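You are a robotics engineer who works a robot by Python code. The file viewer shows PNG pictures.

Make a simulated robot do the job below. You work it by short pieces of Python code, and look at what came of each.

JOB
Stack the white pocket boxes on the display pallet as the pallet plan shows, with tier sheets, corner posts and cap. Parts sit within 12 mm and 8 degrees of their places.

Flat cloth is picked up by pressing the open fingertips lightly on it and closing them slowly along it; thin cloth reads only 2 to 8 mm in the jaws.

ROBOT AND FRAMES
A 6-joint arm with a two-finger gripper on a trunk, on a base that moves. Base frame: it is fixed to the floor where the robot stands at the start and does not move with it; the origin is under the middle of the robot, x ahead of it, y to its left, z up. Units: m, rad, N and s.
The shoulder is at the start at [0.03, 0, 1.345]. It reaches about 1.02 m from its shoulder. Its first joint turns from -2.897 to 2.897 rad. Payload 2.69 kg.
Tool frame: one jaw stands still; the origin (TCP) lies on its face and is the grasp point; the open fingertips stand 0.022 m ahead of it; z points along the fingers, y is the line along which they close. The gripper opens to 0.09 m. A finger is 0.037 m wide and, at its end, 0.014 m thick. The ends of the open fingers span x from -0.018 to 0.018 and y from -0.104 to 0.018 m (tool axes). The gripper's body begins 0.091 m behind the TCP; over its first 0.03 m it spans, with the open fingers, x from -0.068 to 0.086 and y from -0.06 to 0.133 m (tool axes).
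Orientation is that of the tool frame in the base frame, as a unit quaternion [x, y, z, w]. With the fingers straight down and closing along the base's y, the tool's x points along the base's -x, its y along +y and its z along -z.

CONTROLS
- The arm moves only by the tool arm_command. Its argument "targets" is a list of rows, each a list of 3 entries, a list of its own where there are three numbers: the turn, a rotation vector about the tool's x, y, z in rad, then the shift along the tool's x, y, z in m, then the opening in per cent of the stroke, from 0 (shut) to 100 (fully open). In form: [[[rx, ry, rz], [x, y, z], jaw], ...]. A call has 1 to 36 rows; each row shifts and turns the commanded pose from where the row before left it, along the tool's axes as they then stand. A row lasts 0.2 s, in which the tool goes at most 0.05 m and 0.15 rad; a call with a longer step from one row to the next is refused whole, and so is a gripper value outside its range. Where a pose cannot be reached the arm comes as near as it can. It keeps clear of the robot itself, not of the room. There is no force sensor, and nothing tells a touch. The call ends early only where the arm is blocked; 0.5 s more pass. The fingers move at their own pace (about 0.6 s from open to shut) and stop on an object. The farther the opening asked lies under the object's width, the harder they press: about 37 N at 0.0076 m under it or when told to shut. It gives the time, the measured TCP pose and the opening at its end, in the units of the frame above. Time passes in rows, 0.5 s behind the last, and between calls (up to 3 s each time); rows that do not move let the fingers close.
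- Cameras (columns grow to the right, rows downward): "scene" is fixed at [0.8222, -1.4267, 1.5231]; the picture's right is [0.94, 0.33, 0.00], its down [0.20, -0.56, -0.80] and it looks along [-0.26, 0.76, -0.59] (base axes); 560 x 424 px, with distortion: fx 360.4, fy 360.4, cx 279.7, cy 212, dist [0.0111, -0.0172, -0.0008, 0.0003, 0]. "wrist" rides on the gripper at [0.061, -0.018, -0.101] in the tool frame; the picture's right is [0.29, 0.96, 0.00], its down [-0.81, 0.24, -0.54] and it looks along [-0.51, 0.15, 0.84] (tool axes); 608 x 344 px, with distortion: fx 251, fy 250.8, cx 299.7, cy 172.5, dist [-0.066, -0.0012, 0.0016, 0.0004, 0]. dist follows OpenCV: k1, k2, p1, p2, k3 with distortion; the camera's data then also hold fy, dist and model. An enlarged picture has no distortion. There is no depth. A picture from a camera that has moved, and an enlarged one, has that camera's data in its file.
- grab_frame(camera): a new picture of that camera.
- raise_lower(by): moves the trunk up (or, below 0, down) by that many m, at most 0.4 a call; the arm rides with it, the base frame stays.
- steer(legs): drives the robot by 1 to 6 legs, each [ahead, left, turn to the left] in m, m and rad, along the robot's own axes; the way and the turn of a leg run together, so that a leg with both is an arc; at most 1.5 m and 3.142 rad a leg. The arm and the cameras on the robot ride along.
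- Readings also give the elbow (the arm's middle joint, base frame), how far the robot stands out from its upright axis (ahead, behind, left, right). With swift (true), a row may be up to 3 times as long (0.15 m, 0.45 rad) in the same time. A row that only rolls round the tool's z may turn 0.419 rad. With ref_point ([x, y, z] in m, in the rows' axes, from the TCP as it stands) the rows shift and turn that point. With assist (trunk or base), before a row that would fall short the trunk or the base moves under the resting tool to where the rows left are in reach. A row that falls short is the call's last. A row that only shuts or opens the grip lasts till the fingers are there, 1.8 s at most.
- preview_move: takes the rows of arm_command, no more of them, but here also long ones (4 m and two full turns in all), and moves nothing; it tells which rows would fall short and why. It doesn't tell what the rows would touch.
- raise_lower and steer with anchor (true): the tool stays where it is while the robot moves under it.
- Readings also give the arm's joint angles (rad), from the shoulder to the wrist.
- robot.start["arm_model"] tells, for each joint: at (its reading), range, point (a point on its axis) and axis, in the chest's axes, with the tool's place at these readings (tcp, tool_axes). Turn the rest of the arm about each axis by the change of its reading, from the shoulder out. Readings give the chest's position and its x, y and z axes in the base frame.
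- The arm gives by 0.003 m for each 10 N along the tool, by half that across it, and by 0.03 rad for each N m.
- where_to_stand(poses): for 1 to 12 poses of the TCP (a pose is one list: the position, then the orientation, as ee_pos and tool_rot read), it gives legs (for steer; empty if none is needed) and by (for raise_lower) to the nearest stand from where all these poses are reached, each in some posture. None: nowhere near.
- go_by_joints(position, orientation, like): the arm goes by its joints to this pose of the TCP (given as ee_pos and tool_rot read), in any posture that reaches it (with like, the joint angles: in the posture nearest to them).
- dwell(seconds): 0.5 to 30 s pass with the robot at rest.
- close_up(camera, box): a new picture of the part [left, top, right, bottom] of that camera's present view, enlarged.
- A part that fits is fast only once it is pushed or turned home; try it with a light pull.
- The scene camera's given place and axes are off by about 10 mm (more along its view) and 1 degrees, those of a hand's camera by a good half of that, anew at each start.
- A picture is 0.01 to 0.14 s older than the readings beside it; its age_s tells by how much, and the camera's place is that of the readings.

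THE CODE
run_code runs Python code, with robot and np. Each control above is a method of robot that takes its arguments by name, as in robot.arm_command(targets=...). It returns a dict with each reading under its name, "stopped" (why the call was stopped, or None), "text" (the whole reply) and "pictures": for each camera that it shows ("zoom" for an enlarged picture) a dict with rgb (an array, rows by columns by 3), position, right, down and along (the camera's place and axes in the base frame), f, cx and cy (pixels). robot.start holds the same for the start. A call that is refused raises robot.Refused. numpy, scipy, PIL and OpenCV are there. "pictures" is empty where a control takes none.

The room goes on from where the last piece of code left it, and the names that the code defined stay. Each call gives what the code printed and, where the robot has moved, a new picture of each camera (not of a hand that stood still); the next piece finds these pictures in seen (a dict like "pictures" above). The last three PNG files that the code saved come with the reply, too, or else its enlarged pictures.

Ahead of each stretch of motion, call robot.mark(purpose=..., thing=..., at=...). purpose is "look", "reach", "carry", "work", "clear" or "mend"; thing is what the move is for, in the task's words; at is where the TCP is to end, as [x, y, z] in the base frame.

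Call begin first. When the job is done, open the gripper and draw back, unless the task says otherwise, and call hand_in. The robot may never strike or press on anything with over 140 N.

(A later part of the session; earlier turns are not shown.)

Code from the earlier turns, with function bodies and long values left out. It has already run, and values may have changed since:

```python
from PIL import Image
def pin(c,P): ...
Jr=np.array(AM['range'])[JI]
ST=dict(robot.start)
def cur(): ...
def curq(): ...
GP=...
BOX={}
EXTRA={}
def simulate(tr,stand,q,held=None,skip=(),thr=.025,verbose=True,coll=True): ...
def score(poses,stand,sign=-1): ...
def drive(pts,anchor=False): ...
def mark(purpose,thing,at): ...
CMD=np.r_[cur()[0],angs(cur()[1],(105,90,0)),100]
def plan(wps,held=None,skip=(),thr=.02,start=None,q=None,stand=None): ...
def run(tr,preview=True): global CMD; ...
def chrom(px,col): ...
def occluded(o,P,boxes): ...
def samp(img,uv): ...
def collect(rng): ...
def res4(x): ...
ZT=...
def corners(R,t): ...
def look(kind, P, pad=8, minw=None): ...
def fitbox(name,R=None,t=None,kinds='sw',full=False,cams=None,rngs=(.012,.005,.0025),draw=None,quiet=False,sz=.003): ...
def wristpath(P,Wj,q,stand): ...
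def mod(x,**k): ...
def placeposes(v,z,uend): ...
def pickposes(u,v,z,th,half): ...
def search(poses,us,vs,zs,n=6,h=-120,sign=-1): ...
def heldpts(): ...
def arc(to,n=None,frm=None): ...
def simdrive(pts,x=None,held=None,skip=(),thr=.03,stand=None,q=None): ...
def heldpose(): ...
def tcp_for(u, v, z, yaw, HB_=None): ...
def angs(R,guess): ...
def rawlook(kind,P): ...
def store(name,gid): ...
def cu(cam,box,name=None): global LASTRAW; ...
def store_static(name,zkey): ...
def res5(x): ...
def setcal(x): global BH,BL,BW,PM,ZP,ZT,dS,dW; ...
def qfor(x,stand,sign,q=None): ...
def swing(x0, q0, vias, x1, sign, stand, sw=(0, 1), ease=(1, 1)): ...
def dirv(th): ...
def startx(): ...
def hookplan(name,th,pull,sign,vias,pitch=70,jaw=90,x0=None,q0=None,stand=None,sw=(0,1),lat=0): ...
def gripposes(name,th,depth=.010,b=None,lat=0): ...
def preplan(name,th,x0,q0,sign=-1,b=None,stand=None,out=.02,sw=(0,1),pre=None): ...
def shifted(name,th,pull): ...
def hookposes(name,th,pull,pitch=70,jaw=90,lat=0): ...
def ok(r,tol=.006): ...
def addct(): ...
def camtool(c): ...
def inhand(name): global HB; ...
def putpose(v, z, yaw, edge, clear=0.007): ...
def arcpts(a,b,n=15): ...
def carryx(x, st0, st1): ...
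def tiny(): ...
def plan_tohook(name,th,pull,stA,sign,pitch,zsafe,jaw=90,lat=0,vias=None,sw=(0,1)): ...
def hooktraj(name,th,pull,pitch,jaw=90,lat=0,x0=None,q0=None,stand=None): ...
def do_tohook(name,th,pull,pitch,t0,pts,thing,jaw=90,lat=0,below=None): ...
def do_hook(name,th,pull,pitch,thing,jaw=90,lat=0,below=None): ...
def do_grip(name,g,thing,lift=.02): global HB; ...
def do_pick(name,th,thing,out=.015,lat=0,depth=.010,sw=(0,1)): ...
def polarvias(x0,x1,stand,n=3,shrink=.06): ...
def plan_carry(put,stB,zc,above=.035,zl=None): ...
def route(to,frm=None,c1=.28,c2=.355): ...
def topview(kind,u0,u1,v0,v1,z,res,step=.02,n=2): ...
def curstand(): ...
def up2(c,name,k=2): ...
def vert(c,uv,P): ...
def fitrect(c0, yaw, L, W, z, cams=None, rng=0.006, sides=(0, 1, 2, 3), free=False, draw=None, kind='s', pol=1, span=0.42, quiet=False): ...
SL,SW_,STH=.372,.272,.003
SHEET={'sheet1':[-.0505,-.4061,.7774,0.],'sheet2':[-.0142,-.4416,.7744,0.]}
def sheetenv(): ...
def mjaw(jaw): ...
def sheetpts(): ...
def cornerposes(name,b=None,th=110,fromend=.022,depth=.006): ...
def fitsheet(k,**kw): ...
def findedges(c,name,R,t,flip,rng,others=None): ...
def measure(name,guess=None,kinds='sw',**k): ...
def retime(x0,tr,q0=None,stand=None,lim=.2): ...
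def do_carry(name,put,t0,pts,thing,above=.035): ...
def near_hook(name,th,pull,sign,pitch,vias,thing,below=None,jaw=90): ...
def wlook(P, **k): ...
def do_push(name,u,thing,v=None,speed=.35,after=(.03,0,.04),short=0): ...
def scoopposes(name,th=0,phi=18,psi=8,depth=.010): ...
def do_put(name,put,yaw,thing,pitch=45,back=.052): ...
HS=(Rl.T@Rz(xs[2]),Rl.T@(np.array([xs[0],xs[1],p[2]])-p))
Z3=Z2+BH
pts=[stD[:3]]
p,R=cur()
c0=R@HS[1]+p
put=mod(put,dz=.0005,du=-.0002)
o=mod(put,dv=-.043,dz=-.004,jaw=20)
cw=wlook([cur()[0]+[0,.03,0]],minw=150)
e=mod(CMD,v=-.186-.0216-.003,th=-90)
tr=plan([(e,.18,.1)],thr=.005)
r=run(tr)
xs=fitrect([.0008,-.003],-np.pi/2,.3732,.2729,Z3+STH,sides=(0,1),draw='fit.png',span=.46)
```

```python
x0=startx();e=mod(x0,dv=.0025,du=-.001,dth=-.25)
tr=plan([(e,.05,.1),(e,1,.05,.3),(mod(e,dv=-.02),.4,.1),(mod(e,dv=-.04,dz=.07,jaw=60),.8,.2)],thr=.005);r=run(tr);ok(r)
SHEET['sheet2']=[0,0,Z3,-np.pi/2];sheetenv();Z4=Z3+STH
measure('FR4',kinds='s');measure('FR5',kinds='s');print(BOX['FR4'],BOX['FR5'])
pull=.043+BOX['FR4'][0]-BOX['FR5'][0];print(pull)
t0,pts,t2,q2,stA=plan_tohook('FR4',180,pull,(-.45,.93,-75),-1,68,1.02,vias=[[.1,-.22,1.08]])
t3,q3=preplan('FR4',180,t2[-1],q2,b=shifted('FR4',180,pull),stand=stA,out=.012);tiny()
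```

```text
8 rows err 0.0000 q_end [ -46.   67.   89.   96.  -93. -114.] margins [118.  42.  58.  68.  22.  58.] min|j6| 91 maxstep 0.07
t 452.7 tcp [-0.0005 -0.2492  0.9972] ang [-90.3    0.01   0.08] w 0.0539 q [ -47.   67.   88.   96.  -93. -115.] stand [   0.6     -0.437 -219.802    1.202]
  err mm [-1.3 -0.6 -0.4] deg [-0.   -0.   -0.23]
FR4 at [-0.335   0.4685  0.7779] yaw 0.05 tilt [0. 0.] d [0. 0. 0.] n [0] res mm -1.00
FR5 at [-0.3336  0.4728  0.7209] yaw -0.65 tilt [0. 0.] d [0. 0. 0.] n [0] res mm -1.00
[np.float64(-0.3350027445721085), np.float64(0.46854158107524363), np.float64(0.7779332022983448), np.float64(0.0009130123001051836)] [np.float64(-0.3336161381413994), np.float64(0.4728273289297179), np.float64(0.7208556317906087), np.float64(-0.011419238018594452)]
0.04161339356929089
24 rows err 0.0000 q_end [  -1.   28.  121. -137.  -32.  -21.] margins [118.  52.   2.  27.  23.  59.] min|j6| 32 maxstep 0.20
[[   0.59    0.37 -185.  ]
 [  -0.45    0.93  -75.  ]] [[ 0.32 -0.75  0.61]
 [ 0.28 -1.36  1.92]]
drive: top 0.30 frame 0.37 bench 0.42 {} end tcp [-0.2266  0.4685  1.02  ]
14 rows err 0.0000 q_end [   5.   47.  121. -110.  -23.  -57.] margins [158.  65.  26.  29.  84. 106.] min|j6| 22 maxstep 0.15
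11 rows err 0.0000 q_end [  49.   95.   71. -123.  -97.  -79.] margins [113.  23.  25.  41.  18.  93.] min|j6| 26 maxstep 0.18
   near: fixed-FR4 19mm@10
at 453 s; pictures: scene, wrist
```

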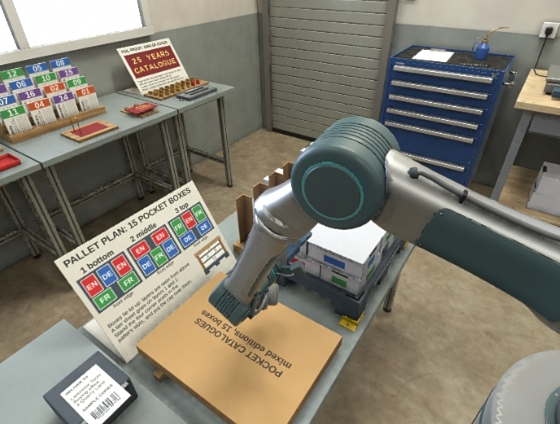

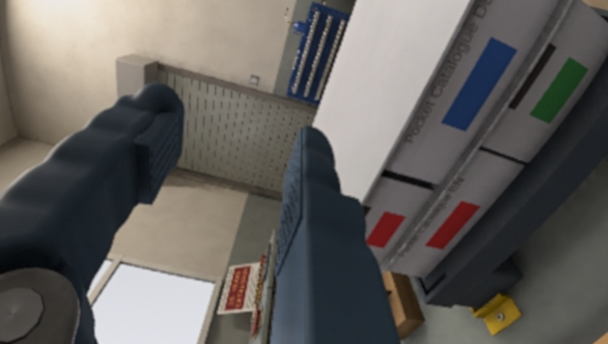

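```python
t0,pts,t2,q2,stA=plan_tohook('FR4',180,pull,(-.45,.93,-75),-1,68,1.02,vias=[[-.03,-.17,1.09]])
assert np.degrees(simulate(t0,curstand(),curq(),verbose=False,coll=False)[2]).min()>8
do_tohook('FR4',180,pull,68,t0,pts,'fourth FR pocket box',below='FR5')
fitsheet('sheet2',draw='top.png')
```

```text
23 rows err 0.0000 q_end [  -1.   28.  121. -137.  -32.  -21.] margins [119.  52.  21.  27.  23.  59.] min|j6| 32 maxstep 0.20
[[   0.59    0.37 -185.  ]
 [  -0.45    0.93  -75.  ]] [[ 0.32 -0.75  0.61]
 [ 0.28 -1.36  1.92]]
drive: top 0.30 frame 0.37 bench 0.42 {} end tcp [-0.2266  0.4685  1.02  ]
14 rows err 0.0000 q_end [   5.   47.  121. -110.  -23.  -57.] margins [158.  65.  26.  29.  84. 106.] min|j6| 22 maxstep 0.15
t 458.5 tcp [ 0.1522 -0.1879  1.0204] ang [35.25 67.8  -0.05] w 0.0809 q [  -2.   28.  121. -137.  -32.  -21.] stand [   0.601   -0.436 -219.802    1.202]
  err mm [1.1 1.  0.4] deg [-0.1   0.17  0.11]
t 469.2 tcp [-0.2009  0.4666  1.0199] ang [179.86  67.89   0.2 ] w 0.0809 q [  -2.   28.  121. -137.  -32.  -21.] stand [ -0.423   0.93  -75.693   1.202]
14 rows err 0.0000 q_end [   8.   46.  122. -112.  -24.  -59.] margins [156.  66.  25.  29.  84. 104.] min|j6| 22 maxstep 0.16
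t 472.5 tcp [-0.2733  0.4678  0.8752] ang [180.15  67.89  -0.09] w 0.0809 q [   8.   46.  122. -112.  -24.  -59.] stand [ -0.423   0.929 -75.693   1.202]
  err mm [-0.1 -0.7 -0.8] deg [-0.03 -0.11  0.24]
FR4 at [-0.3742  0.4688  0.7779] yaw 0.23 tilt [ 0. -0.] d [ 2.4  0.2 -0. ] n [84] res mm 0.11
FR4 at [-0.3756  0.4675  0.7779] yaw 0.15 tilt [ 0. -0.] d [-1.3 -1.3 -0. ] n [28] res mm 0.14
FR5 at [-0.3331  0.4726  0.7209] yaw -0.78 tilt [ 0. -0.] d [ 0.5 -0.2  0. ] n [45] res mm 0.05
overhang 0.04176872808542875
rect centre [0.0007 0.0008] yaw -90.13 size [0.3732 0.2729] inliers [25, 25, 25, 25] offs [0.0, 0.0, 0.0, 0.0]
at 473 s; pictures: scene, wrist, fit.png, top.png
```

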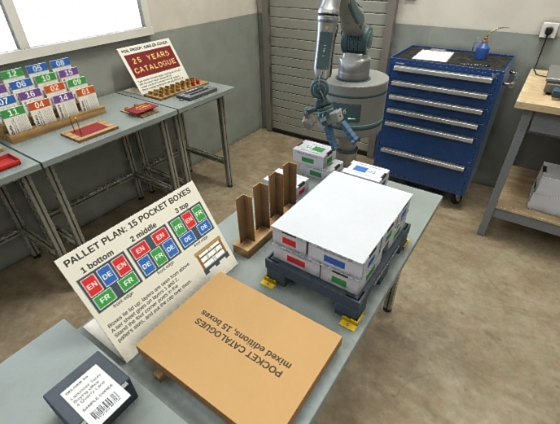

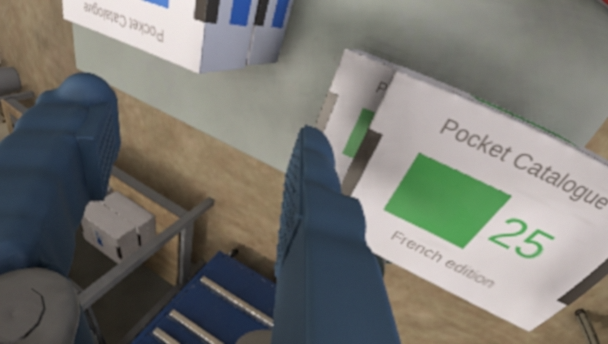

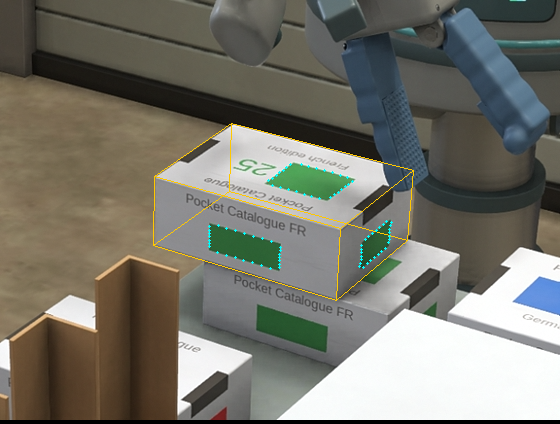

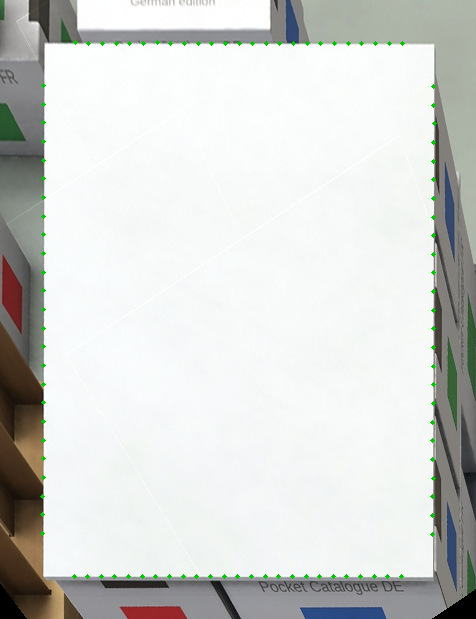

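```python
do_pick('FR4',180,'fourth FR pocket box',out=.012);measure('FR5',kinds='s')
yaw=np.pi;put=putpose(-.125,Z4,yaw,.1378,clear=.007);print(put)
print([(a,float(b),float(c)) for a,b,c,_ in search(placeposes(-.125,Z4,.02),np.arange(.45,.7,.05),np.arange(.2,.7,.05),[1.2],n=10)])
t0,pts=plan_carry(put,(.53,.40,-140),1.10,zl=1.05)
```

```text
11 rows err 0.0000 q_end [  50.   96.   68. -125.  -99.  -77.] margins [111.  22.  25.  39.  16.  95.] min|j6| 27 maxstep 0.19
   near: fixed-FR4 19mm@10
t 476.0 tcp [-0.4927  0.4693  0.773 ] ang [179.96   0.23  -0.03] w 0.0901 q [  50.   95.   70. -125.  -98.  -78.] stand [ -0.426   0.93  -75.693   1.201]
  err mm [0.3 1.6 2.1] deg [-0.03  0.23 -0.27]
13 rows err 0.0000 q_end [  46.   91.   79. -121.  -95.  -81.] margins [114.  23.  68.  39.  17.  91.] min|j6| 95 maxstep 0.04
   near: fixed-FR5 9mm@4
t 479.9 tcp [-0.4439  0.4668  0.7977] ang [180.35   0.15  -0.19] w 0.0587 q [  46.   90.   80. -121.  -95.  -82.] stand [ -0.425   0.929 -75.693   1.202]
  err mm [-1.  -1.1 -0.5] deg [-0.19  0.15  0.12]
in hand [-0.0007  0.0001  0.0684] yaw 179.78 n 28
FR4 at [-0.3741  0.4678  0.7974] yaw 0.36 tilt [-0.15 -0.19] d [ 1.4 -0.  -0. ] n [84] res mm 0.08
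FR5 at [-0.3331  0.4726  0.7209] yaw -0.77 tilt [-0. -0.] d [-0. -0. -0.] n [46] res mm 0.06
[ 0.1669 -0.1241  0.9252  0.2208  0.      0.     45.    ]
[(25, 0.55, 0.4), (25, 0.55, 0.35), (25, 0.5, 0.4), (25, 0.5, 0.35), (24, 0.6, 0.35), (23, 0.5, 0.45), (22, 0.6, 0.3), (22, 0.55, 0.3), (20, 0.65, 0.3), (19, 0.5, 0.3)]
22 rows err 0.0000 q_end [ -38.   50.  108.   79.  -85. -112.] margins [118.  30.  25.  43.  17.  60.] min|j6| 77 maxstep 0.26
   near: fixed-FR5 24mm@0
[[   0.25    0.91  -75.69]
 [   0.53    0.4  -140.  ]] hand before drive [-0.11  0.37  1.1  64.53]
drive: top 0.30 frame 0.36 bench 0.49 {} end tcp [ 0.1669 -0.1241  1.1   ]
5 rows err 0.0000 q_end [ -38.   68.   99.   78.  -87. -103.] margins [126.  50.  40.  85.  28.  62.] min|j6| 86 maxstep 0.10
   near: fixed-sheet2 23mm@4
at 480 s; pictures: scene, wrist, fit.png
```

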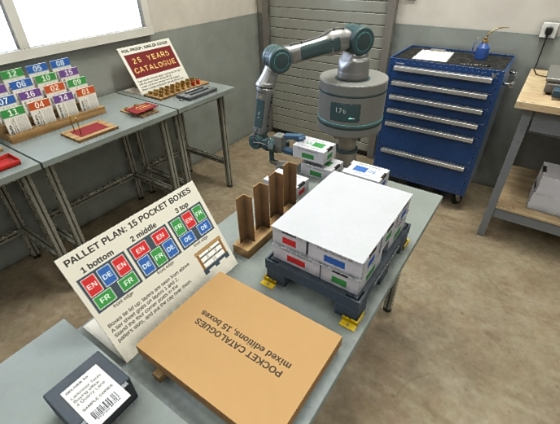

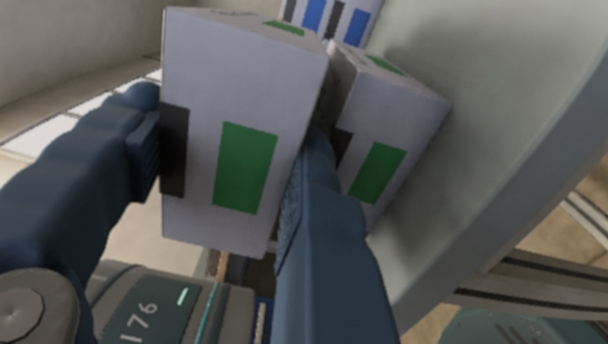

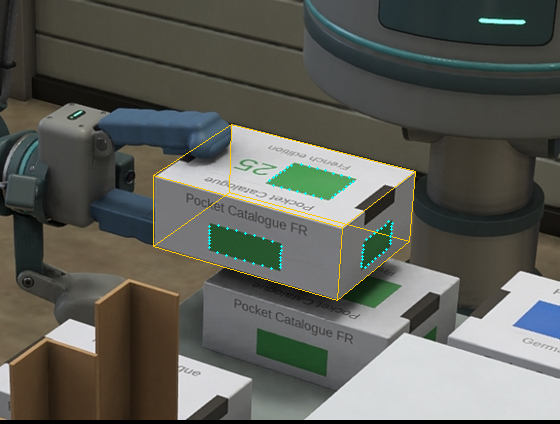

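```python
def corrected(name,put):
    Rh,th_=heldpose();R1,t1_,_=fitbox(name,Rh,th_,kinds='s',quiet=True);d=np.clip(t1_-th_,-.003,.003)*.7;return mod(put,du=-d[0],dv=-d[1])
do_carry('FR4',put,t0,pts,'FR pocket box to layer 3, back left')
do_put('FR4',corrected('FR4',put),yaw,'FR pocket box onto the second tier sheet')
assert abs(BOX['FR4'][1]+.125)<.005 and abs(np.sin(BOX['FR4'][3]))<.03 and abs(BOX['FR4'][0]-.0985)<.005
do_push('FR4',-.056,'FR pocket box: push it to layer 3, back left',v=-.125,after=(.03,.01,.05))
fitsheet('sheet2');measure('EN5',kinds='s');measure('FR5',kinds='s')
```

```text
t 485.8 tcp [-0.1079  0.375   1.1017] ang [64.62  0.65  0.37] w 0.0587 q [ -38.   49.  109.   79.  -85. -111.] stand [ -0.417   0.93  -75.693   1.202]
  err mm [1.9 0.9 1.7] deg [ 0.43 -0.61  0.09]
t 492.8 tcp [ 0.1496 -0.1159  1.1004] ang [0.07 0.47 0.05] w 0.0587 q [ -38.   49.  108.   79.  -85. -112.] stand [   0.516    0.404 -140.323    1.202]
5 rows err 0.0000 q_end [ -40.   68.   98.   80.  -88. -103.] margins [124.  50.  39.  84.  27.  62.] min|j6| 85 maxstep 0.10
t 494.9 tcp [ 0.167  -0.1232  0.9627] ang [ 0.19 -0.1   0.13] w 0.0587 q [ -40.   68.   99.   80.  -88. -103.] stand [   0.516    0.405 -140.323    1.202]
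  err mm [0.1 0.9 2.5] deg [-0.13  0.1  -0.03]
in hand [-0.0006  0.0001  0.0685] yaw 179.78 n 28
FR4 at [ 0.0971 -0.1245  0.9627] yaw -179.84 tilt [0.1  0.13] d [-1.4 -0.5  0. ] n [56] res mm 0.24
20 rows err 0.0000 q_end [ -37.   46.  107.  104.  -45. -128.] margins [118.  44.  40.  60.  26.  44.] min|j6| 45 maxstep 0.14
   near: fixed-DE2 8mm@2, fixed-sheet2 9mm@2
t 499.9 tcp [ 0.2095 -0.1226  0.9701] ang [ 0.1  45.    0.15] w 0.0803 q [ -37.   46.  107.  104.  -45. -128.] stand [   0.516    0.406 -140.323    1.202]
  err mm [ 0.6  2.  -2.3] deg [-0.11 -0.   -0.01]
FR4 at [ 0.0987 -0.1239  0.9249] yaw -179.68 tilt [ 0. -0.] d [-0.7  0.6  0. ] n [56] res mm 0.20
FR4 at [ 0.1006 -0.1226  0.9258] yaw 179.39 tilt [-0.01 -0.52] d [2.  1.3 0.9] n [34] res mm 0.09
16 rows err 0.0000 q_end [ -23.   44.  100.  104.  -40. -145.] margins [127.  67.  40.  60.  70.  27.] min|j6| 39 maxstep 0.07
t 503.7 tcp [ 0.0678 -0.1137  1.0236] ang [ 0.18 44.99  0.06] w 0.0803 q [ -23.   43.  100.  104.  -40. -145.] stand [   0.516    0.405 -140.323    1.202]
  err mm [-0.9  0.2  1.2] deg [-0.05  0.01  0.14]
FR4 at [-0.0555 -0.1249  0.9249] yaw -179.88 tilt [ 0. -0.] d [0.5 0.1 0. ] n [84] res mm 0.24
rect centre [0.0004 0.0003] yaw -90.17 size [0.3732 0.2729] inliers [11, 25, 1, 12] offs [2.2, 0.0, 2.2, -0.0]
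EN5 at [-0.3859  0.2619  0.7209] yaw -1.05 tilt [ 0. -0.] d [-0.1  0.3  0. ] n [16] res mm 0.05
FR5 at [-0.333   0.4725  0.7209] yaw -0.79 tilt [-0. -0.] d [ 0.1 -0.1 -0. ] n [56] res mm 0.11
at 504 s; pictures: scene, wrist, fit.png
```

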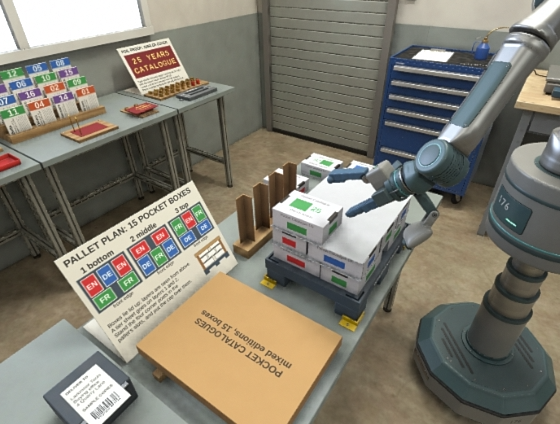

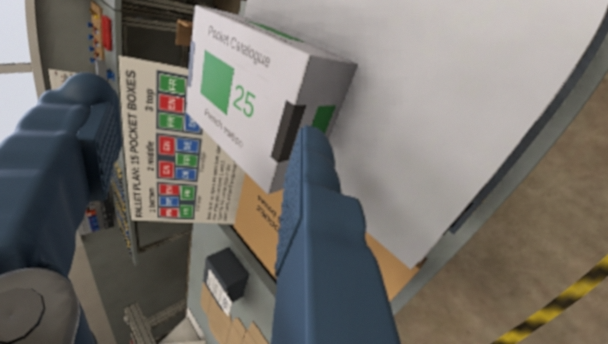

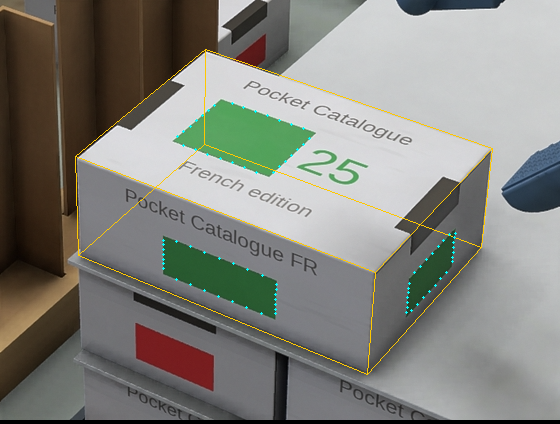

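```python
import inspect
print(BOX); print(SHEET); print(EXTRA)
from PIL import Image
p=robot.grab_frame(camera='scene')['pictures']['scene']; Image.fromarray(p['rgb']).resize((1120,848)).save('s.png')
```

```text
cu (cam, box, name=None)
camR (c)
Kd (c)
ray (c, uv)
onz (c, uv, z)
proj (c, P)
tri (obs)
rectify (cams, O, ex, ey, W, H, res)
fitquad (mask)
mosaic (ts, c0, s=4)
adj (c, d)
pin (c, P)
Rz (a)
S (x, y)
Wp (x, y)
model (p)
res (x)
T2W (p)
W2T (p)
grid (im, u0, v0, res, step=0.5)
in_tool (c, tcp, R)
onplane (c, uv, n, d)
grid2 (im, x0, y0, res, step, sy=-1)
rodr (a, t)
fk (q)
logR (R)
ik (p, R, q, n=60)
Rt (th, pitch=0, roll=0)
chest (stand)
allik (p, R, stand)
upd (r)
cur ()
curq ()
curstand ()
angs (R, guess)
traj (start, wps, dt=0.2)
torows (tr, p0, R0_)
boxpts (x, y, z, s=0.012)
mjaw (jaw)
sdist (P, b)
aabb (u, v, z)
env ()
simulate (tr, stand, q, held=None, skip=(), thr=0.025, verbose=True, coll=True)
score (poses, stand, sign=-1)
aik (p, R, sign)
legs_to (pts)
show ()
drive (pts, anchor=False)
mark (purpose, thing, at)
wmos ()
smos (box=(112, 0, 476, 424))
adjw (c, d, n=array([0., 0., 0., 0., 0., 0.]))
model2 (p)
MODEL (p)
res2 (x)
runba ()
plan (wps, held=None, skip=(), thr=0.02, start=None, q=None, stand=None)
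run (tr, preview=True)
helpers (p)
model3 (p)
tcam (c, kind)
face (c, b, O, ex, ey, W, H, res=0.0004)
blobs (im, O2, res=0.0004)
labpts (g, flip, n=7)
chrom (px, col)
occluded (o, P, boxes)
samp (img, uv)
findedges (c, name, R, t, flip, rng, others=None)
collect (rng)
res4 (x)
corners (R, t)
look (kind, P, pad=8, minw=None)
fitbox (name, R=None, t=None, kinds='sw', full=False, cams=None, rngs=(0.012, 0.005, 0.0025), draw=None, quiet=False, sz=0.003)
measure (name, guess=None, kinds='sw', **k)
wristpath (P, Wj, q, stand)
mod (x, **k)
placeposes (v, z, uend)
pickposes (u, v, z, th, half)
search (poses, us, vs, zs, n=6, h=-120, sign=-1)
heldpts ()
arc (to, n=None, frm=None)
simdrive (pts, x=None, held=None, skip=(), thr=0.03, stand=None, q=None)
heldpose ()
tcp_for (u, v, z, yaw, HB_=None)
rawlook (kind, P)
store (name, gid)
store_static (name, zkey)
res5 (x)
setcal (x)
qfor (x, stand, sign, q=None)
swing (x0, q0, vias, x1, sign, stand, sw=(0, 1), ease=(1, 1))
dirv (th)
hookposes (name, th, pull, pitch=70, jaw=90, lat=0)
startx ()
hookplan (name, th, pull, sign, vias, pitch=70, jaw=90, x0=None, q0=None, stand=None, sw=(0, 1), lat=0)
gripposes (name, th, depth=0.01, b=None, lat=0)
preplan (name, th, x0, q0, sign=-1, b=None, stand=None, out=0.02, sw=(0, 1), pre=None)
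shifted (name, th, pull)
ok (r, tol=0.006)
do_grip (name, g, thing, lift=0.02)
addct ()
camtool (c)
inhand (name)
putpose (v, z, yaw, edge, clear=0.007)
do_put (name, put, yaw, thing, pitch=45, back=0.052)
do_push (name, u, thing, v=None, speed=0.35, after=(0.03, 0, 0.04), short=0)
arcpts (a, b, n=15)
route (to, frm=None, c1=0.28, c2=0.355)
carryx (x, st0, st1)
tiny ()
hooktraj (name, th, pull, pitch, jaw=90, lat=0, x0=None, q0=None, stand=None)
do_tohook (name, th, pull, pitch, t0, pts, thing, jaw=90, lat=0, below=None)
do_hook (name, th, pull, pitch, thing, jaw=90, lat=0, below=None)
do_pick (name, th, thing, out=0.015, lat=0, depth=0.01, sw=(0, 1))
plan_carry (put, stB, zc, above=0.035, zl=None)
do_carry (name, put, t0, pts, thing, above=0.035)
polarvias (x0, x1, stand, n=3, shrink=0.06)
topview (kind, u0, u1, v0, v1, z, res, step=0.02, n=2)
up2 (c, name, k=2)
vert (c, uv, P)
fitrect (c0, yaw, L, W, z, cams=None, rng=0.006, sides=(0, 1, 2, 3), free=False, draw=None, kind='s', pol=1, span=0.42, quiet=False)
sheetenv ()
sheetpts ()
cornerposes (name, b=None, th=110, fromend=0.022, depth=0.006)
fitsheet (k, **kw)
retime (x0, tr, q0=None, stand=None, lim=0.2)
near_hook (name, th, pull, sign, pitch, vias, thing, below=None, jaw=90)
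wlook (P, **k)
scoopposes (name, th=0, phi=18, psi=8, depth=0.01)
corrected (name, put)
{'EN5': [np.float64(-0.38586924767267367), np.float64(0.2618963725629925), np.float64(0.7208556317906087), np.float64(-0.018373007575206178)], 'FR5': [np.float64(-0.3330445893273024), np.float64(0.4724953760999386), np.float64(0.7208556317906087), np.float64(-0.013830198557400001)], 'DE4': [np.float64(-0.10246322927277274), np.float64(0.40398457288373457), np.float64(0.7779332022983448), np.float64(-0.00041880441229980297)], 'DE5': [np.float64(-0.10478776211474355), np.float64(0.3991477889463135), np.float64(0.7208556317906087), np.float64(-0.009246168789390453)], 'EN1': [np.float64(-0.05694688541128487), np.float64(-0.12375658136610652), np.float64(0.804730870809804), np.float64(3.140666154504794)], 'DE1': [np.float64(-0.0587397794660004), np.float64(0.003444844519796836), np.float64(0.804730870809804), np.float64(-0.0007002125403700388)], 'EN2': [np.float64(-0.05581033856461732), np.float64(0.1257144686694423), np.float64(0.804730870809804), np.float64(3.13963010150914)], 'FR1': [np.float64(0.07808751881666769), np.float64(-0.10210616476727068), np.float64(0.804730870809804), np.float64(-1.5619522607230092)], 'FR2': [np.float64(0.07805768596865714), np.float64(0.10271145494482882), np.float64(0.804730870809804), np.float64(-1.5558340454299795)], 'EN3': [np.float64(-0.07999228156205862), np.float64(-0.1006446904952296), np.float64(0.8648084413175401), np.float64(-1.5737865113180114)], 'EN4': [np.float64(-0.07900965752500622), np.float64(0.10337592606997893), np.float64(0.8648084413175401), np.float64(-1.5768980500218153)], 'DE2': [np.float64(0.05959475531551066), np.float64(-0.12374070643117568), np.float64(0.8648084413175401), np.float64(0.002148890719981638)], 'DE3': [np.float64(0.05769463841112976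), np.float64(0.12666743223129306), np.float64(0.8648084413175401), np.float64(0.0067115012386711505)], 'FR3': [np.float64(0.05964743674721064), np.float64(-0.0004051748446665056), np.float64(0.8648084413175401), np.float64(3.1372009202264652)], 'FR4': [np.float64(-0.055458268884315105), np.float64(-0.12489235458139536), np.float64(0.9248860118252762), np.float64(-3.139518565239043)]}
{'sheet1': [np.float64(0.0013198721622685976), np.float64(0.0005150460487708062), np.float64(0.8618084413175401), np.float64(-1.5645839297000828)], 'sheet2': [np.float64(0.0003856252045495578), np.float64(0.0003265295553310084), np.float64(0.9218860118252762), np.float64(-1.573721602684483)]}
{'cap': (array([-0.05  , -0.4418,  0.7572]), array([0.2   , 0.1501, 0.0172]), 0), 'batten': (array([ 0.072 , -0.443 ,  0.7304]), array([0.011 , 0.167 , 0.0096]), 0), 'sheet1': (array([0.0013, 0.0005, 0.8633]), array([0.186 , 0.136 , 0.0015]), np.float64(-1.5645839297000828)), 'sheet2': (array([0.0004, 0.0003, 0.9234]), array([0.186 , 0.136 , 0.0015]), np.float64(-1.573721602684483))}
at 504 s; pictures: s.png
```

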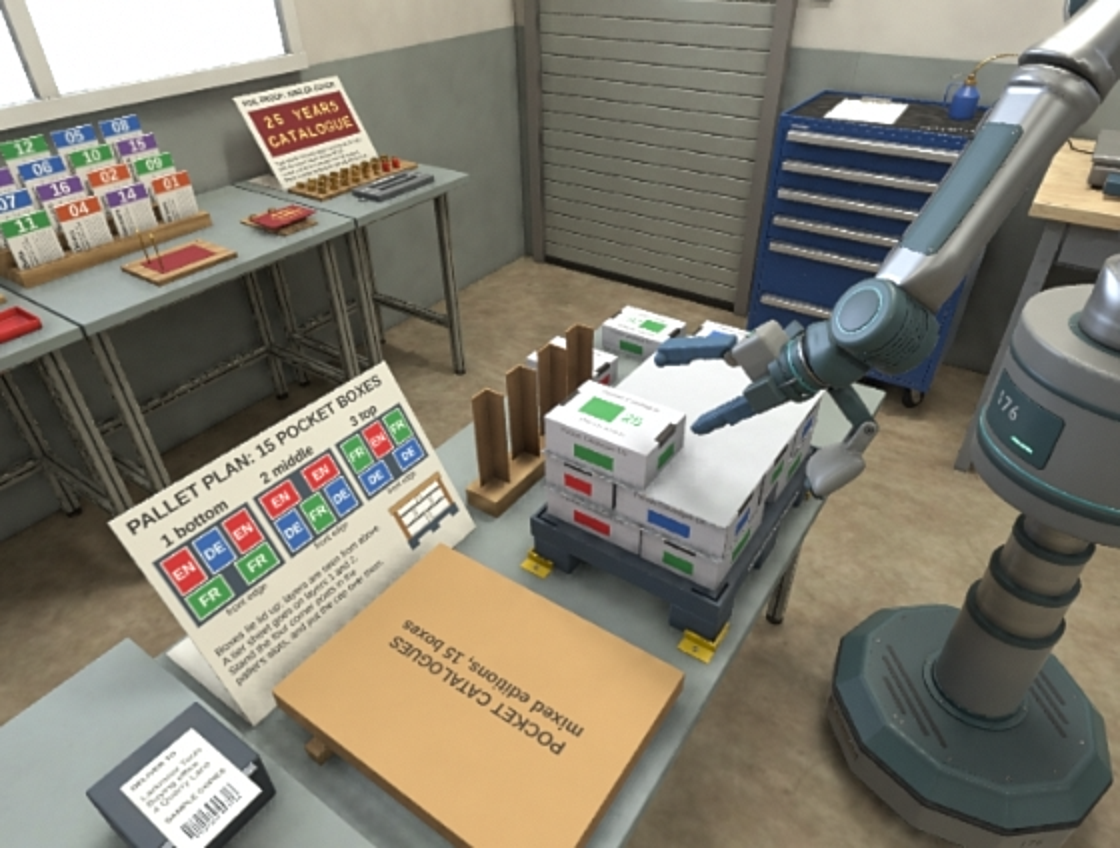

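```python
print({k:(v.min(0).round(3),v.max(0).round(3)) for k,v in GP.items()}); print(np.degrees(Jr).round(0))
def hs(name,th,pull,pitch,sign,us,vs,zs=(1.202,)):
    H=[x[:6] for x in hookposes(name,th,pull,pitch)];G=[x[:6] for x in gripposes(name,th,b=shifted(name,th,pull))];o=[]
    for z in zs:
      for u in us:
        for v in vs:
            d=np.hypot(max(-.468-u,0,u-.19),max(v-.571,0))
            if d<.29:continue
            s1=score(H,(u,v,-70,z),sign)[0];s2=score(G,(u,v,-70,z),-1)[0]
            if min(s1,s2)>0:o.append((round(min(s1,s2)),round(s1),round(s2),round(u,2),round(v,2),z))
    return sorted(o,reverse=True)[:8]
for pitch,sign in((68,-1),(75,-1),(90,1)):
    print(pitch,sign,hs('EN5',180,.045,pitch,sign,np.arange(-.8,-.2,.05),np.arange(.75,1.05,.04)))
for pitch,sign in((68,-1),(75,-1),(90,1)):
    print(pitch,sign,hs('FR5',180,.098,pitch,sign,np.arange(-.8,-.2,.05),np.arange(.75,1.1,.04)))
```

```text
{'fixed': (array([-0.018,  0.   , -0.091]), array([0.018, 0.021, 0.022])), 'body': (array([-0.068, -0.06 , -0.16 ]), array([ 0.05 ,  0.04 , -0.091])), 'cam': (array([ 0.045, -0.04 , -0.14 ]), array([ 0.092,  0.005, -0.091])), 'block': (array([-0.058,  0.04 , -0.18 ]), array([ 0.058,  0.135, -0.091]))}
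[[-164.  164.]
 [ -84.  118.]
 [   2.  147.]
 [-164.  164.]
 [-115.  115.]
 [-172.  172.]]
68 -1 [(15, 16, 15, np.float64(-0.8), np.float64(0.79), 1.202), (15, 15, 15, np.float64(-0.75), np.float64(0.79), 1.202), (14, 14, 14, np.float64(-0.7), np.float64(0.79), 1.202), (12, 19, 12, np.float64(-0.75), np.float64(0.83), 1.202), (12, 18, 12, np.float64(-0.7), np.float64(0.83), 1.202), (12, 16, 12, np.float64(-0.8), np.float64(0.83), 1.202), (12, 12, 17, np.float64(-0.8), np.float64(0.75), 1.202), (11, 11, 16, np.float64(-0.7), np.float64(0.75), 1.202)]
75 -1 [(13, 13, 14, np.float64(-0.7), np.float64(0.79), 1.202), (11, 11, 16, np.float64(-0.75), np.float64(0.75), 1.202), (10, 13, 10, np.float64(-0.65), np.float64(0.83), 1.202), (9, 15, 9, np.float64(-0.6), np.float64(0.83), 1.202), (9, 9, 16, np.float64(-0.7), np.float64(0.75), 1.202), (9, 9, 15, np.float64(-0.75), np.float64(0.79), 1.202), (9, 9, 12, np.float64(-0.7), np.float64(0.83), 1.202), (8, 8, 17, np.float64(-0.8), np.float64(0.75), 1.202)]
90 1 [(17, 27, 17, np.float64(-0.8), np.float64(0.75), 1.202), (16, 21, 16, np.float64(-0.75), np.float64(0.75), 1.202), (16, 16, 16, np.float64(-0.7), np.float64(0.75), 1.202), (15, 31, 15, np.float64(-0.8), np.float64(0.79), 1.202), (15, 26, 15, np.float64(-0.75), np.float64(0.79), 1.202), (14, 21, 14, np.float64(-0.7), np.float64(0.79), 1.202), (12, 28, 12, np.float64(-0.75), np.float64(0.83), 1.202), (12, 25, 12, np.float64(-0.7), np.float64(0.83), 1.202)]
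68 -1 [(15, 15, 15, np.float64(-0.8), np.float64(0.99), 1.202), (14, 14, 15, np.float64(-0.75), np.float64(0.99), 1.202), (13, 17, 13, np.float64(-0.75), np.float64(1.03), 1.202), (13, 13, 15, np.float64(-0.7), np.float64(0.99), 1.202), (13, 13, 14, np.float64(-0.45), np.float64(0.87), 1.202), (13, 13, 14, np.float64(-0.65), np.float64(0.99), 1.202), (13, 13, 13, np.float64(-0.6), np.float64(0.99), 1.202), (12, 17, 12, np.float64(-0.7), np.float64(1.03), 1.202)]
75 -1 [(10, 14, 10, np.float64(-0.6), np.float64(1.03), 1.202), (10, 10, 15, np.float64(-0.7), np.float64(0.99), 1.202), (10, 10, 14, np.float64(-0.65), np.float64(0.99), 1.202), (10, 10, 13, np.float64(-0.6), np.float64(0.99), 1.202), (10, 10, 11, np.float64(-0.65), np.float64(1.03), 1.202), (9, 10, 9, np.float64(-0.5), np.float64(0.99), 1.202), (9, 9, 11, np.float64(-0.55), np.float64(0.99), 1.202), (8, 8, 17, np.float64(-0.75), np.float64(0.95), 1.202)]
90 1 [(17, 25, 17, np.float64(-0.8), np.float64(0.95), 1.202), (17, 21, 17, np.float64(-0.8), np.float64(0.91), 1.202), (17, 20, 17, np.float64(-0.75), np.float64(0.95), 1.202), (17, 17, 17, np.float64(-0.8), np.float64(0.87), 1.202), (16, 16, 17, np.float64(-0.75), np.float64(0.91), 1.202), (15, 25, 15, np.float64(-0.75), np.float64(0.99), 1.202), (15, 20, 15, np.float64(-0.7), np.float64(0.99), 1.202), (15, 15, 16, np.float64(-0.7), np.float64(0.95), 1.202)]
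at 504 s; pictures: none, as the robot has not moved
```

```python
def hs1(name,th,pull,pitch,sign,st):
    H=[x[:6] for x in hookposes(name,th,pull,pitch)];G=[x[:6] for x in gripposes(name,th,b=shifted(name,th,pull))]
    a=score(H,st,sign);b=score(G,st,-1);print(st,round(a[0]),round(b[0]));return a,b
for st in [(-.55,.88),(-.55,.86),(-.6,.85),(-.65,.83),(-.5,.87)]:
    for pitch in (60,68):
        a,b=hs1('EN5',180,.045,pitch,-1,(*st,-65,1.202))
print(a[1],b[1])
a,b=hs1('EN5',180,.045,68,-1,(-.6,.85,-65,1.202));print(a[1],b[1])
print(startx())
t0,pts,t2,q2,stA=plan_tohook('EN5',180,.045,(-.60,.855,-65),-1,68,1.12)
print(t0.round(2))
```

```text
(-0.55, 0.88, -65, 1.202) 27 -99
(-0.55, 0.88, -65, 1.202) 23 -99
(-0.55, 0.86, -65, 1.202) 25 -99
(-0.55, 0.86, -65, 1.202) 21 -99
(-0.6, 0.85, -65, 1.202) 23 5
(-0.6, 0.85, -65, 1.202) 20 5
(-0.65, 0.83, -65, 1.202) 21 10
(-0.65, 0.83, -65, 1.202) 18 10
(-0.5, 0.87, -65, 1.202) 27 -99
(-0.5, 0.87, -65, 1.202) 22 -99
[[  14.   63.   88. -136.  -32.  -27.]
 [  14.   68.   85. -134.  -31.  -30.]
 [  19.   68.   87. -134.  -31.  -35.]] None
(-0.6, 0.85, -65, 1.202) 20 5
[[   4.   64.   86. -135.  -30.  -18.]
 [   4.   69.   83. -132.  -28.  -22.]
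 [   9.   68.   87. -130.  -28.  -29.]] [[  45.  113.   35. -106. -100.  -59.]
 [  40.  109.   44. -103.  -96.  -63.]]
[ 0.0678 -0.1137  1.0236  0.1838 44.9923  0.0641 90.    ]
24 rows err 0.0000 q_end [   4.   36.   86. -154.  -53.    6.] margins [141.  75.  23.  10.  62.  31.] min|j6| 41 maxstep 0.20
[[   0.35    0.82 -106.92]
 [  -0.6     0.86  -65.  ]] [[-0.26 -0.37  0.58]
 [-0.1  -0.97  0.73]]
drive: top 0.27 frame 0.33 bench 0.49 {} end tcp [-0.2775  0.2619  1.12  ]
18 rows err 0.0000 q_end [   8.   63.   88. -134.  -30.  -24.] margins [155.  49.  57.  11.  64. 144.] min|j6| 29 maxstep 0.07
[[  0.07  -0.11   1.03   1.53  42.46  -0.97  90.  ]
 [  0.06  -0.11   1.03   5.54  38.18  -2.17  90.  ]
 [  0.06  -0.1    1.04  10.1   34.69  -2.85  90.  ]
 [  0.06  -0.1    1.04  15.08  31.94  -2.97  90.  ]
 [  0.06  -0.1    1.05  20.34  29.84  -2.51  90.  ]
 [  0.06  -0.1    1.05  25.8   28.27  -1.47  90.  ]
 [  0.05  -0.1    1.05  31.38  27.09   0.09  90.  ]
 [  0.05  -0.09   1.06  37.04  26.2    2.07  90.  ]
 [  0.05  -0.09   1.06  42.75  25.5    4.34  90.  ]
 [  0.05  -0.09   1.07  48.48  24.93   6.75  90.  ]
 [  0.05  -0.09   1.07  54.25  24.5    9.14  90.  ]
 [  0.05  -0.09   1.07  60.05  24.24  11.36  90.  ]
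 [  0.04  -0.08   1.08  65.88  24.21  13.25  90.  ]
 [  0.04  -0.08   1.08  71.73  24.57  14.67  90.  ]
 [  0.04  -0.08   1.08  77.57  25.47  15.55  90.  ]
 [  0.04  -0.08   1.09  83.33  27.1   15.83  90.  ]
 [  0.04  -0.08   1.09  88.89  29.66  15.52  90.  ]
 [  0.04  -0.07   1.09  94.11  33.28  14.7   90.  ]
 [  0.03  -0.07   1.1   98.81  38.03  13.45  90.  ]
 [  0.03  -0.07   1.1  102.75  43.85  11.83  90.  ]
 [  0.03  -0.07   1.11 105.59  50.38   9.82  90.  ]
 [  0.03  -0.06   1.11 107.01  57.3    7.18  90.  ]
 [  0.03  -0.06   1.12 106.34  64.43   3.12  90.  ]
 [  0.02  -0.06   1.12 104.68  68.     0.    90.  ]]
at 504 s; pictures: none, as the robot has not moved
```

```python
print({k:v for k,v in ST.items() if k not in('arm_model',)})
for stn in [(-.65,.835,-62),(-.62,.84,-62)]:
    t0,pts,t2,q2,stA=plan_tohook('EN5',180,.045,stn,-1,66,1.12)
    b=shifted('EN5',180,.045);t3,q3=preplan('EN5',180,t2[-1],q2,b=b,stand=stA,out=.012)
```

```text
{'stopped': None, 'text': 'time: 0.0\nee_pos: [0.2255, -0.4163, 1.1565]\ntool_rot: [0.0, 1.0, 0.001, -0.001]\nwidth: 0.0901\njoint angles: [1.133, 0.469, 0.0, 2.093, 0.0, 0.579, -1.133]\nelbow: [0.1255, -0.1972, 1.6902]\ntrunk travel left (down, up): [-0.413, 0.127]\nrobot x, y, heading: [0.0012, 0.0017, 0.001]\nstands out: [0.306, 0.27, 0.27, 0.524]\nchest position: [0.0026, -0.0029, 1.3437]\nchest axes: [[1.0, 0.0, -0.0014], [0.0, 1.0, 0.0022], [0.0014, -0.0022, 1.0]]', 'time': 503.7, 'ee_pos': [0.7379, -0.6744, 1.0236], 'tool_rot': [0.732, 0.564, -0.234, -0.303], 'width': 0.0803, 'joint angles': [-0.398, 0.756, 0.0, 1.745, 1.819, -0.705, -2.525], 'elbow': [1.0748, -0.5257, 1.4677], 'trunk travel left (down, up)': [-0.271, 0.269], 'robot x, y, heading': [1.3087, -0.283, -2.709], 'stands out': [0.749, 0.27, 0.289, 0.27], 'chest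 position': [1.3041, -0.2882, 1.2021], 'chest axes': [[-0.9053, -0.4247, -0.0034], [0.4247, -0.9053, -0.0011], [-0.0026, -0.0025, 1.0]], 'pictures': {'scene': {'position': array([ 0.8222, -1.4267,  1.5231]), 'right': array([0.9446, 0.3282, 0.    ]), 'down': array([ 0.195 , -0.5612, -0.8044]), 'along': array([-0.264 ,  0.7598, -0.5941]), 'f': 360.4, 'cx': 279.7, 'cy': 212.0, 'fy': 360.4, 'dist': array([ 0.0111, -0.0172, -0.0008,  0.0003,  0.    ]), 'model': 'radial', 'age_s': 0.017, 'rgb': array([[[135, 135, 131],
        [153, 151, 145],
        [195, 192, 182],
        ...,
        [191, 184, 169],
        [189, 182, 167],
        [191, 183, 167]],

       [[129, 128, 125],
        [143, 142, 136],
        [185, 182, 172],
        ...,
        [191, 185, 170],
        [191, 184, 169],
        [191, 184, 168]],

       [[121, 120, 118],
        [138, 137, 132],
        [169, 167, 158],
        ...,
        [191, 185, 170],
        [190, 184, 169],
        [190, 184, 168]],

       ...,

       [[168, 178, 171],
        [168, 178, 171],
        [169, 179, 171],
        ...,
        [150, 136, 111],
        [151, 137, 112],
        [150, 137, 112]],

       [[170, 180, 172],
        [169, 179, 171],
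        [170, 181, 172],
        ...,
        [148, 134, 108],
        [150, 136, 111],
        [150, 137, 111]],

       [[171, 181, 172],
        [169, 179, 171],
        [172, 182, 173],
        ...,
        [148, 133, 107],
        [149, 135, 110],
        [150, 135, 110]]], shape=(424, 560, 3), dtype=uint8)}, 'wrist': {'position': array([ 0.1659, -0.435 ,  1.2576]), 'right': array([-0.2878,  0.9577,  0.0003]), 'down': array([0.8095, 0.2431, 0.5345]), 'along': array([ 0.5117,  0.154 , -0.8453]), 'f': 251.0, 'cx': 299.7, 'cy': 172.5, 'fy': 250.8, 'dist': array([-0.066 , -0.0012,  0.0016,  0.0004,  0.    ]), 'model': 'radial', 'age_s': 0.035, 'rgb': array([[[101,  94,  82],
        [103,  95,  83],
        [103,  96,  84],
        ...,
        [ 80,  77,  69],
        [ 80,  77,  68],
        [ 81,  77,  68]],

       [[115, 108, 100],
        [108, 101,  92],
        [104,  97,  87],
        ...,
        [ 81,  77,  69],
        [ 81,  77,  69],
        [ 81,  76,  69]],

       [[155, 148, 143],
        [140, 134, 127],
        [118, 112, 103],
        ...,
        [ 81,  76,  69],
        [ 81,  77,  69],
        [ 81,  76,  69]],

       ...,

       [[ 55,  56,  58],
        [ 57,  57,  60],
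        [ 62,  61,  65],
        ...,
        [137, 128, 116],
        [157, 148, 138],
        [174, 165, 156]],

       [[ 46,  46,  49],
        [ 47,  47,  50],
        [ 43,  44,  46],
        ...,
        [161, 153, 144],
        [169, 161, 154],
        [163, 155, 149]],

       [[ 62,  63,  66],
        [ 58,  58,  61],
        [ 47,  47,  50],
        ...,
        [190, 183, 176],
        [169, 163, 157],
        [133, 126, 123]]], shape=(344, 608, 3), dtype=uint8)}}, "joints allow a turn about the tool's z of": [5.411, -0.349], 'cut short': 'leg 2'}
24 rows err 0.0000 q_end [   3.   36.   86. -151.  -50.    8.] margins [141.  75.  24.  13.  65.  31.] min|j6| 41 maxstep 0.19
[[   0.41    0.77 -124.14]
 [  -0.65    0.84  -62.  ]] [[-0.2  -0.33  0.28]
 [-0.   -1.11  1.08]]
drive: top 0.28 frame 0.34 bench 0.47 {} end tcp [-0.2771  0.2619  1.12  ]
18 rows err 0.0000 q_end [   7.   63.   89. -128.  -29.  -26.] margins [156.  48.  57.  13.  66. 142.] min|j6| 28 maxstep 0.07
12 rows err 0.0000 q_end [  44.  108.   47. -103.  -96.  -66.] margins [119.  10.  45.  37.  19. 106.] min|j6| 31 maxstep 0.18
   near: fixed-EN5 19mm@11
24 rows err 0.0000 q_end [   5.   35.   88. -151.  -51.    5.] margins [141.  75.  23.  13.  64.  31.] min|j6| 41 maxstep 0.19
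[[   0.36    0.8  -112.66]
 [  -0.62    0.84  -62.  ]] [[-0.23 -0.36  0.48]
 [-0.09 -1.01  0.88]]
drive: top 0.27 frame 0.33 bench 0.49 {} end tcp [-0.2771  0.2619  1.12  ]
18 rows err 0.0000 q_end [  10.   63.   90. -128.  -29.  -29.] margins [153.  49.  55.  14.  66. 139.] min|j6| 28 maxstep 0.07
12 rows err 0.0000 q_end [  46.  110.   42. -105.  -98.  -63.] margins [117.   8.  40.  37.  17. 109.] min|j6| 32 maxstep 0.19
   near: fixed-EN5 19mm@11
at 504 s; pictures: none, as the robot has not moved
```

```python
t0,pts,t2,q2,stA=plan_tohook('EN5',180,.045,(-.65,.835,-62),-1,66,1.12)
mark('reach','EN box',hookposes('EN5',180,.045,66)[1])
r=run(t0);ok(r);r=drive(pts);assert not r['stopped']
print(fitbox('EN5',kinds='sw',draw='fit.png'))
```

```text
24 rows err 0.0000 q_end [   3.   36.   86. -151.  -50.    8.] margins [141.  75.  24.  13.  65.  31.] min|j6| 41 maxstep 0.19
[[   0.41    0.77 -124.14]
 [  -0.65    0.84  -62.  ]] [[-0.2  -0.33  0.28]
 [-0.   -1.11  1.08]]
drive: top 0.28 frame 0.34 bench 0.47 {} end tcp [-0.2771  0.2619  1.12  ]
18 rows err 0.0000 q_end [   7.   63.   89. -128.  -29.  -26.] margins [156.  48.  57.  13.  66. 142.] min|j6| 28 maxstep 0.07
t 509.6 tcp [ 0.0291 -0.0795  1.1198] ang [102.08  66.22   0.59] w 0.0803 q [   2.   36.   86. -152.  -50.    9.] stand [   0.515    0.406 -140.323    1.2  ]
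  err mm [-0.8 -3.4 -0.2] deg [ 0.26 -0.19 -0.13]
t 517.1 tcp [-0.2665  0.2533  1.1199] ang [180.29  66.14   0.44] w 0.0803 q [   2.   36.   86. -152.  -50.    9.] stand [ -0.643   0.827 -62.114   1.203]
EN5 at [-0.3866  0.2619  0.7209] yaw -0.34 tilt [-0.  0.] d [-0.7  0.  -0. ] n [16, 28] res mm 0.31
(array([[ 1.   ,  0.006,  0.   ],
       [-0.006,  1.   , -0.   ],
       [-0.   ,  0.   ,  1.   ]]), array([-0.3866,  0.2619,  0.7209]), np.float64(-0.005972641719669001))
at 517 s; pictures: scene, wrist, fit.png
```

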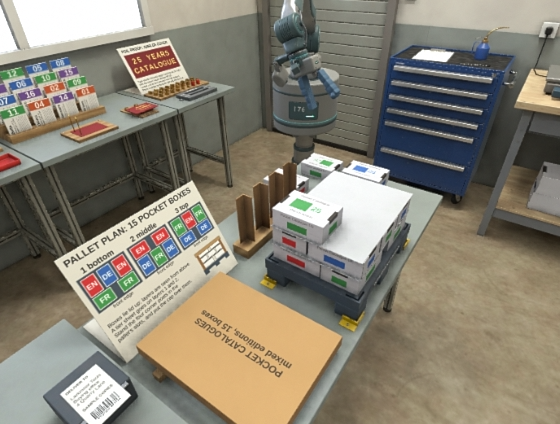

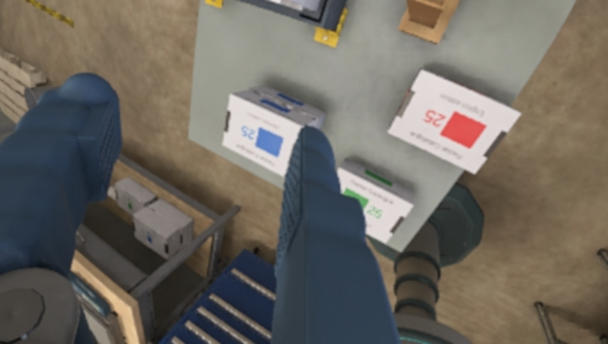

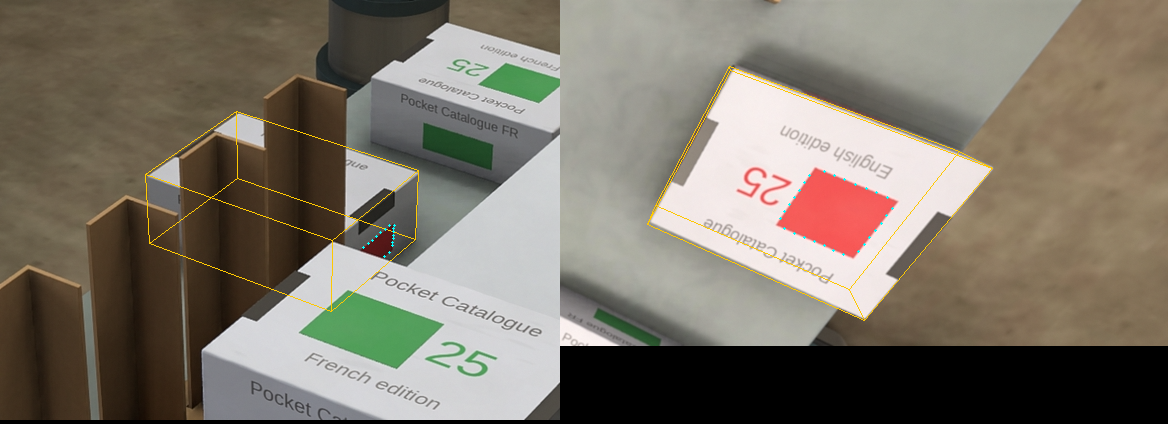

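```python
BOX['EN5']=[-.3866,.2619,ZT,-.006]
do_hook('EN5',180,.045,66,'EN box')
```

```text
18 rows err 0.0000 q_end [   7.   63.   91. -125.  -28.  -29.] margins [156.  49.  56.  13.  66. 139.] min|j6| 27 maxstep 0.07
t 521.1 tcp [-0.3279  0.2621  0.8183] ang [180.09  66.07   0.31] w 0.0803 q [   8.   62.   92. -125.  -28.  -29.] stand [ -0.642   0.827 -62.114   1.201]
  err mm [ 0.   0.2 -0.6] deg [ 0.13  0.07 -0.19]
EN5 at [-0.4305  0.262   0.7209] yaw -0.78 tilt [ 0. -0.] d [ 1.1  0.1 -0. ] n [11] res mm 0.04
EN5 at [-0.4319  0.2619  0.7209] yaw -0.63 tilt [-0. -0.] d [-1.4 -0.1  0. ] n [28] res mm 0.11
at 521 s; pictures: scene, wrist, fit.png
```

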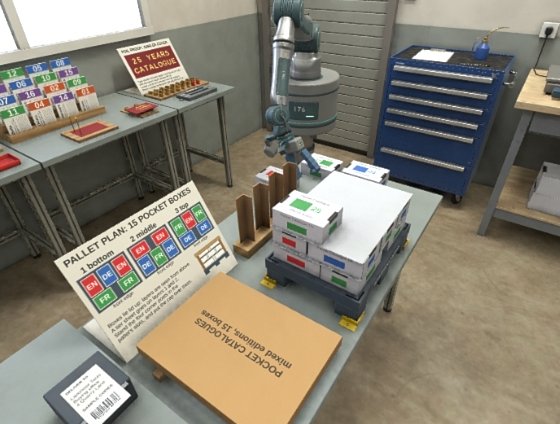

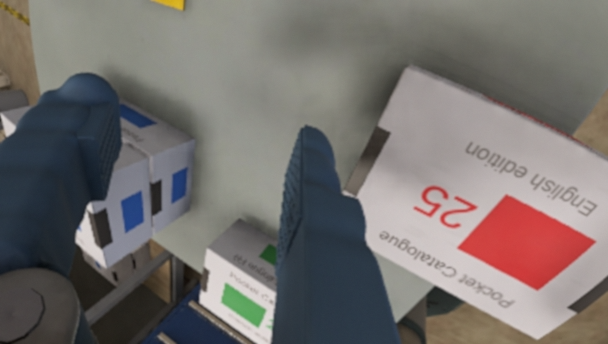

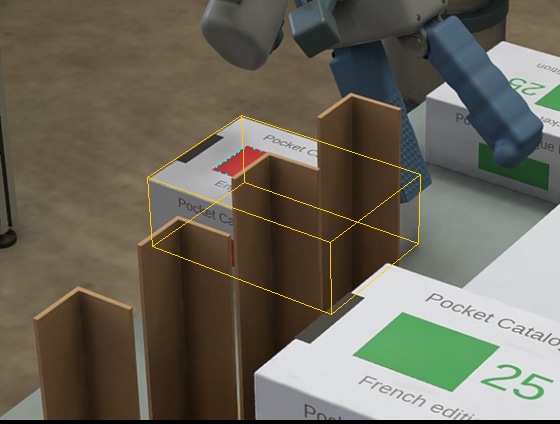

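```python
print(BOX['EN5'])
do_pick('EN5',180,'EN box',out=.012,depth=.010)
```

```text
[np.float64(-0.43117860276720665), np.float64(0.26198688801931297), np.float64(0.7208556317906087), np.float64(-0.013680943511435463)]
12 rows err 0.0000 q_end [  45.  108.   49. -105.  -96.  -67.] margins [118.  10.  47.  40.  19. 105.] min|j6| 30 maxstep 0.18
   near: fixed-EN5 19mm@11
t 524.1 tcp [-0.55    0.2626  0.7125] ang [179.38  -0.     0.  ] w 0.0873 q [  45.  107.   49. -105.  -96.  -68.] stand [ -0.644   0.828 -62.114   1.202]
  err mm [-0.8 -1.  -1.4] deg [0.   0.   0.16]
13 rows err 0.0000 q_end [  39.  102.   59. -100.  -93.  -71.] margins [120.  10.  46.  60.  19. 101.] min|j6| 93 maxstep 0.06
   near: fixed-table 9mm@3
t 528.7 tcp [-0.4985  0.2626  0.7421] ang [179.31  -0.31  -0.13] w 0.0585 q [  40.  101.   61. -100.  -94.  -72.] stand [ -0.644   0.827 -62.114   1.202]
  err mm [ 0.7 -0.4  0.9] deg [-0.14 -0.31  0.1 ]
in hand [0.0017 0.0002 0.0677] yaw -179.89 n 28
EN5 at [-0.4311  0.2628  0.7423] yaw -0.67 tilt [ 0.31 -0.13] d [-0.3  2.8 -0. ] n [19] res mm 0.05
at 529 s; pictures: scene, wrist, fit.png
```

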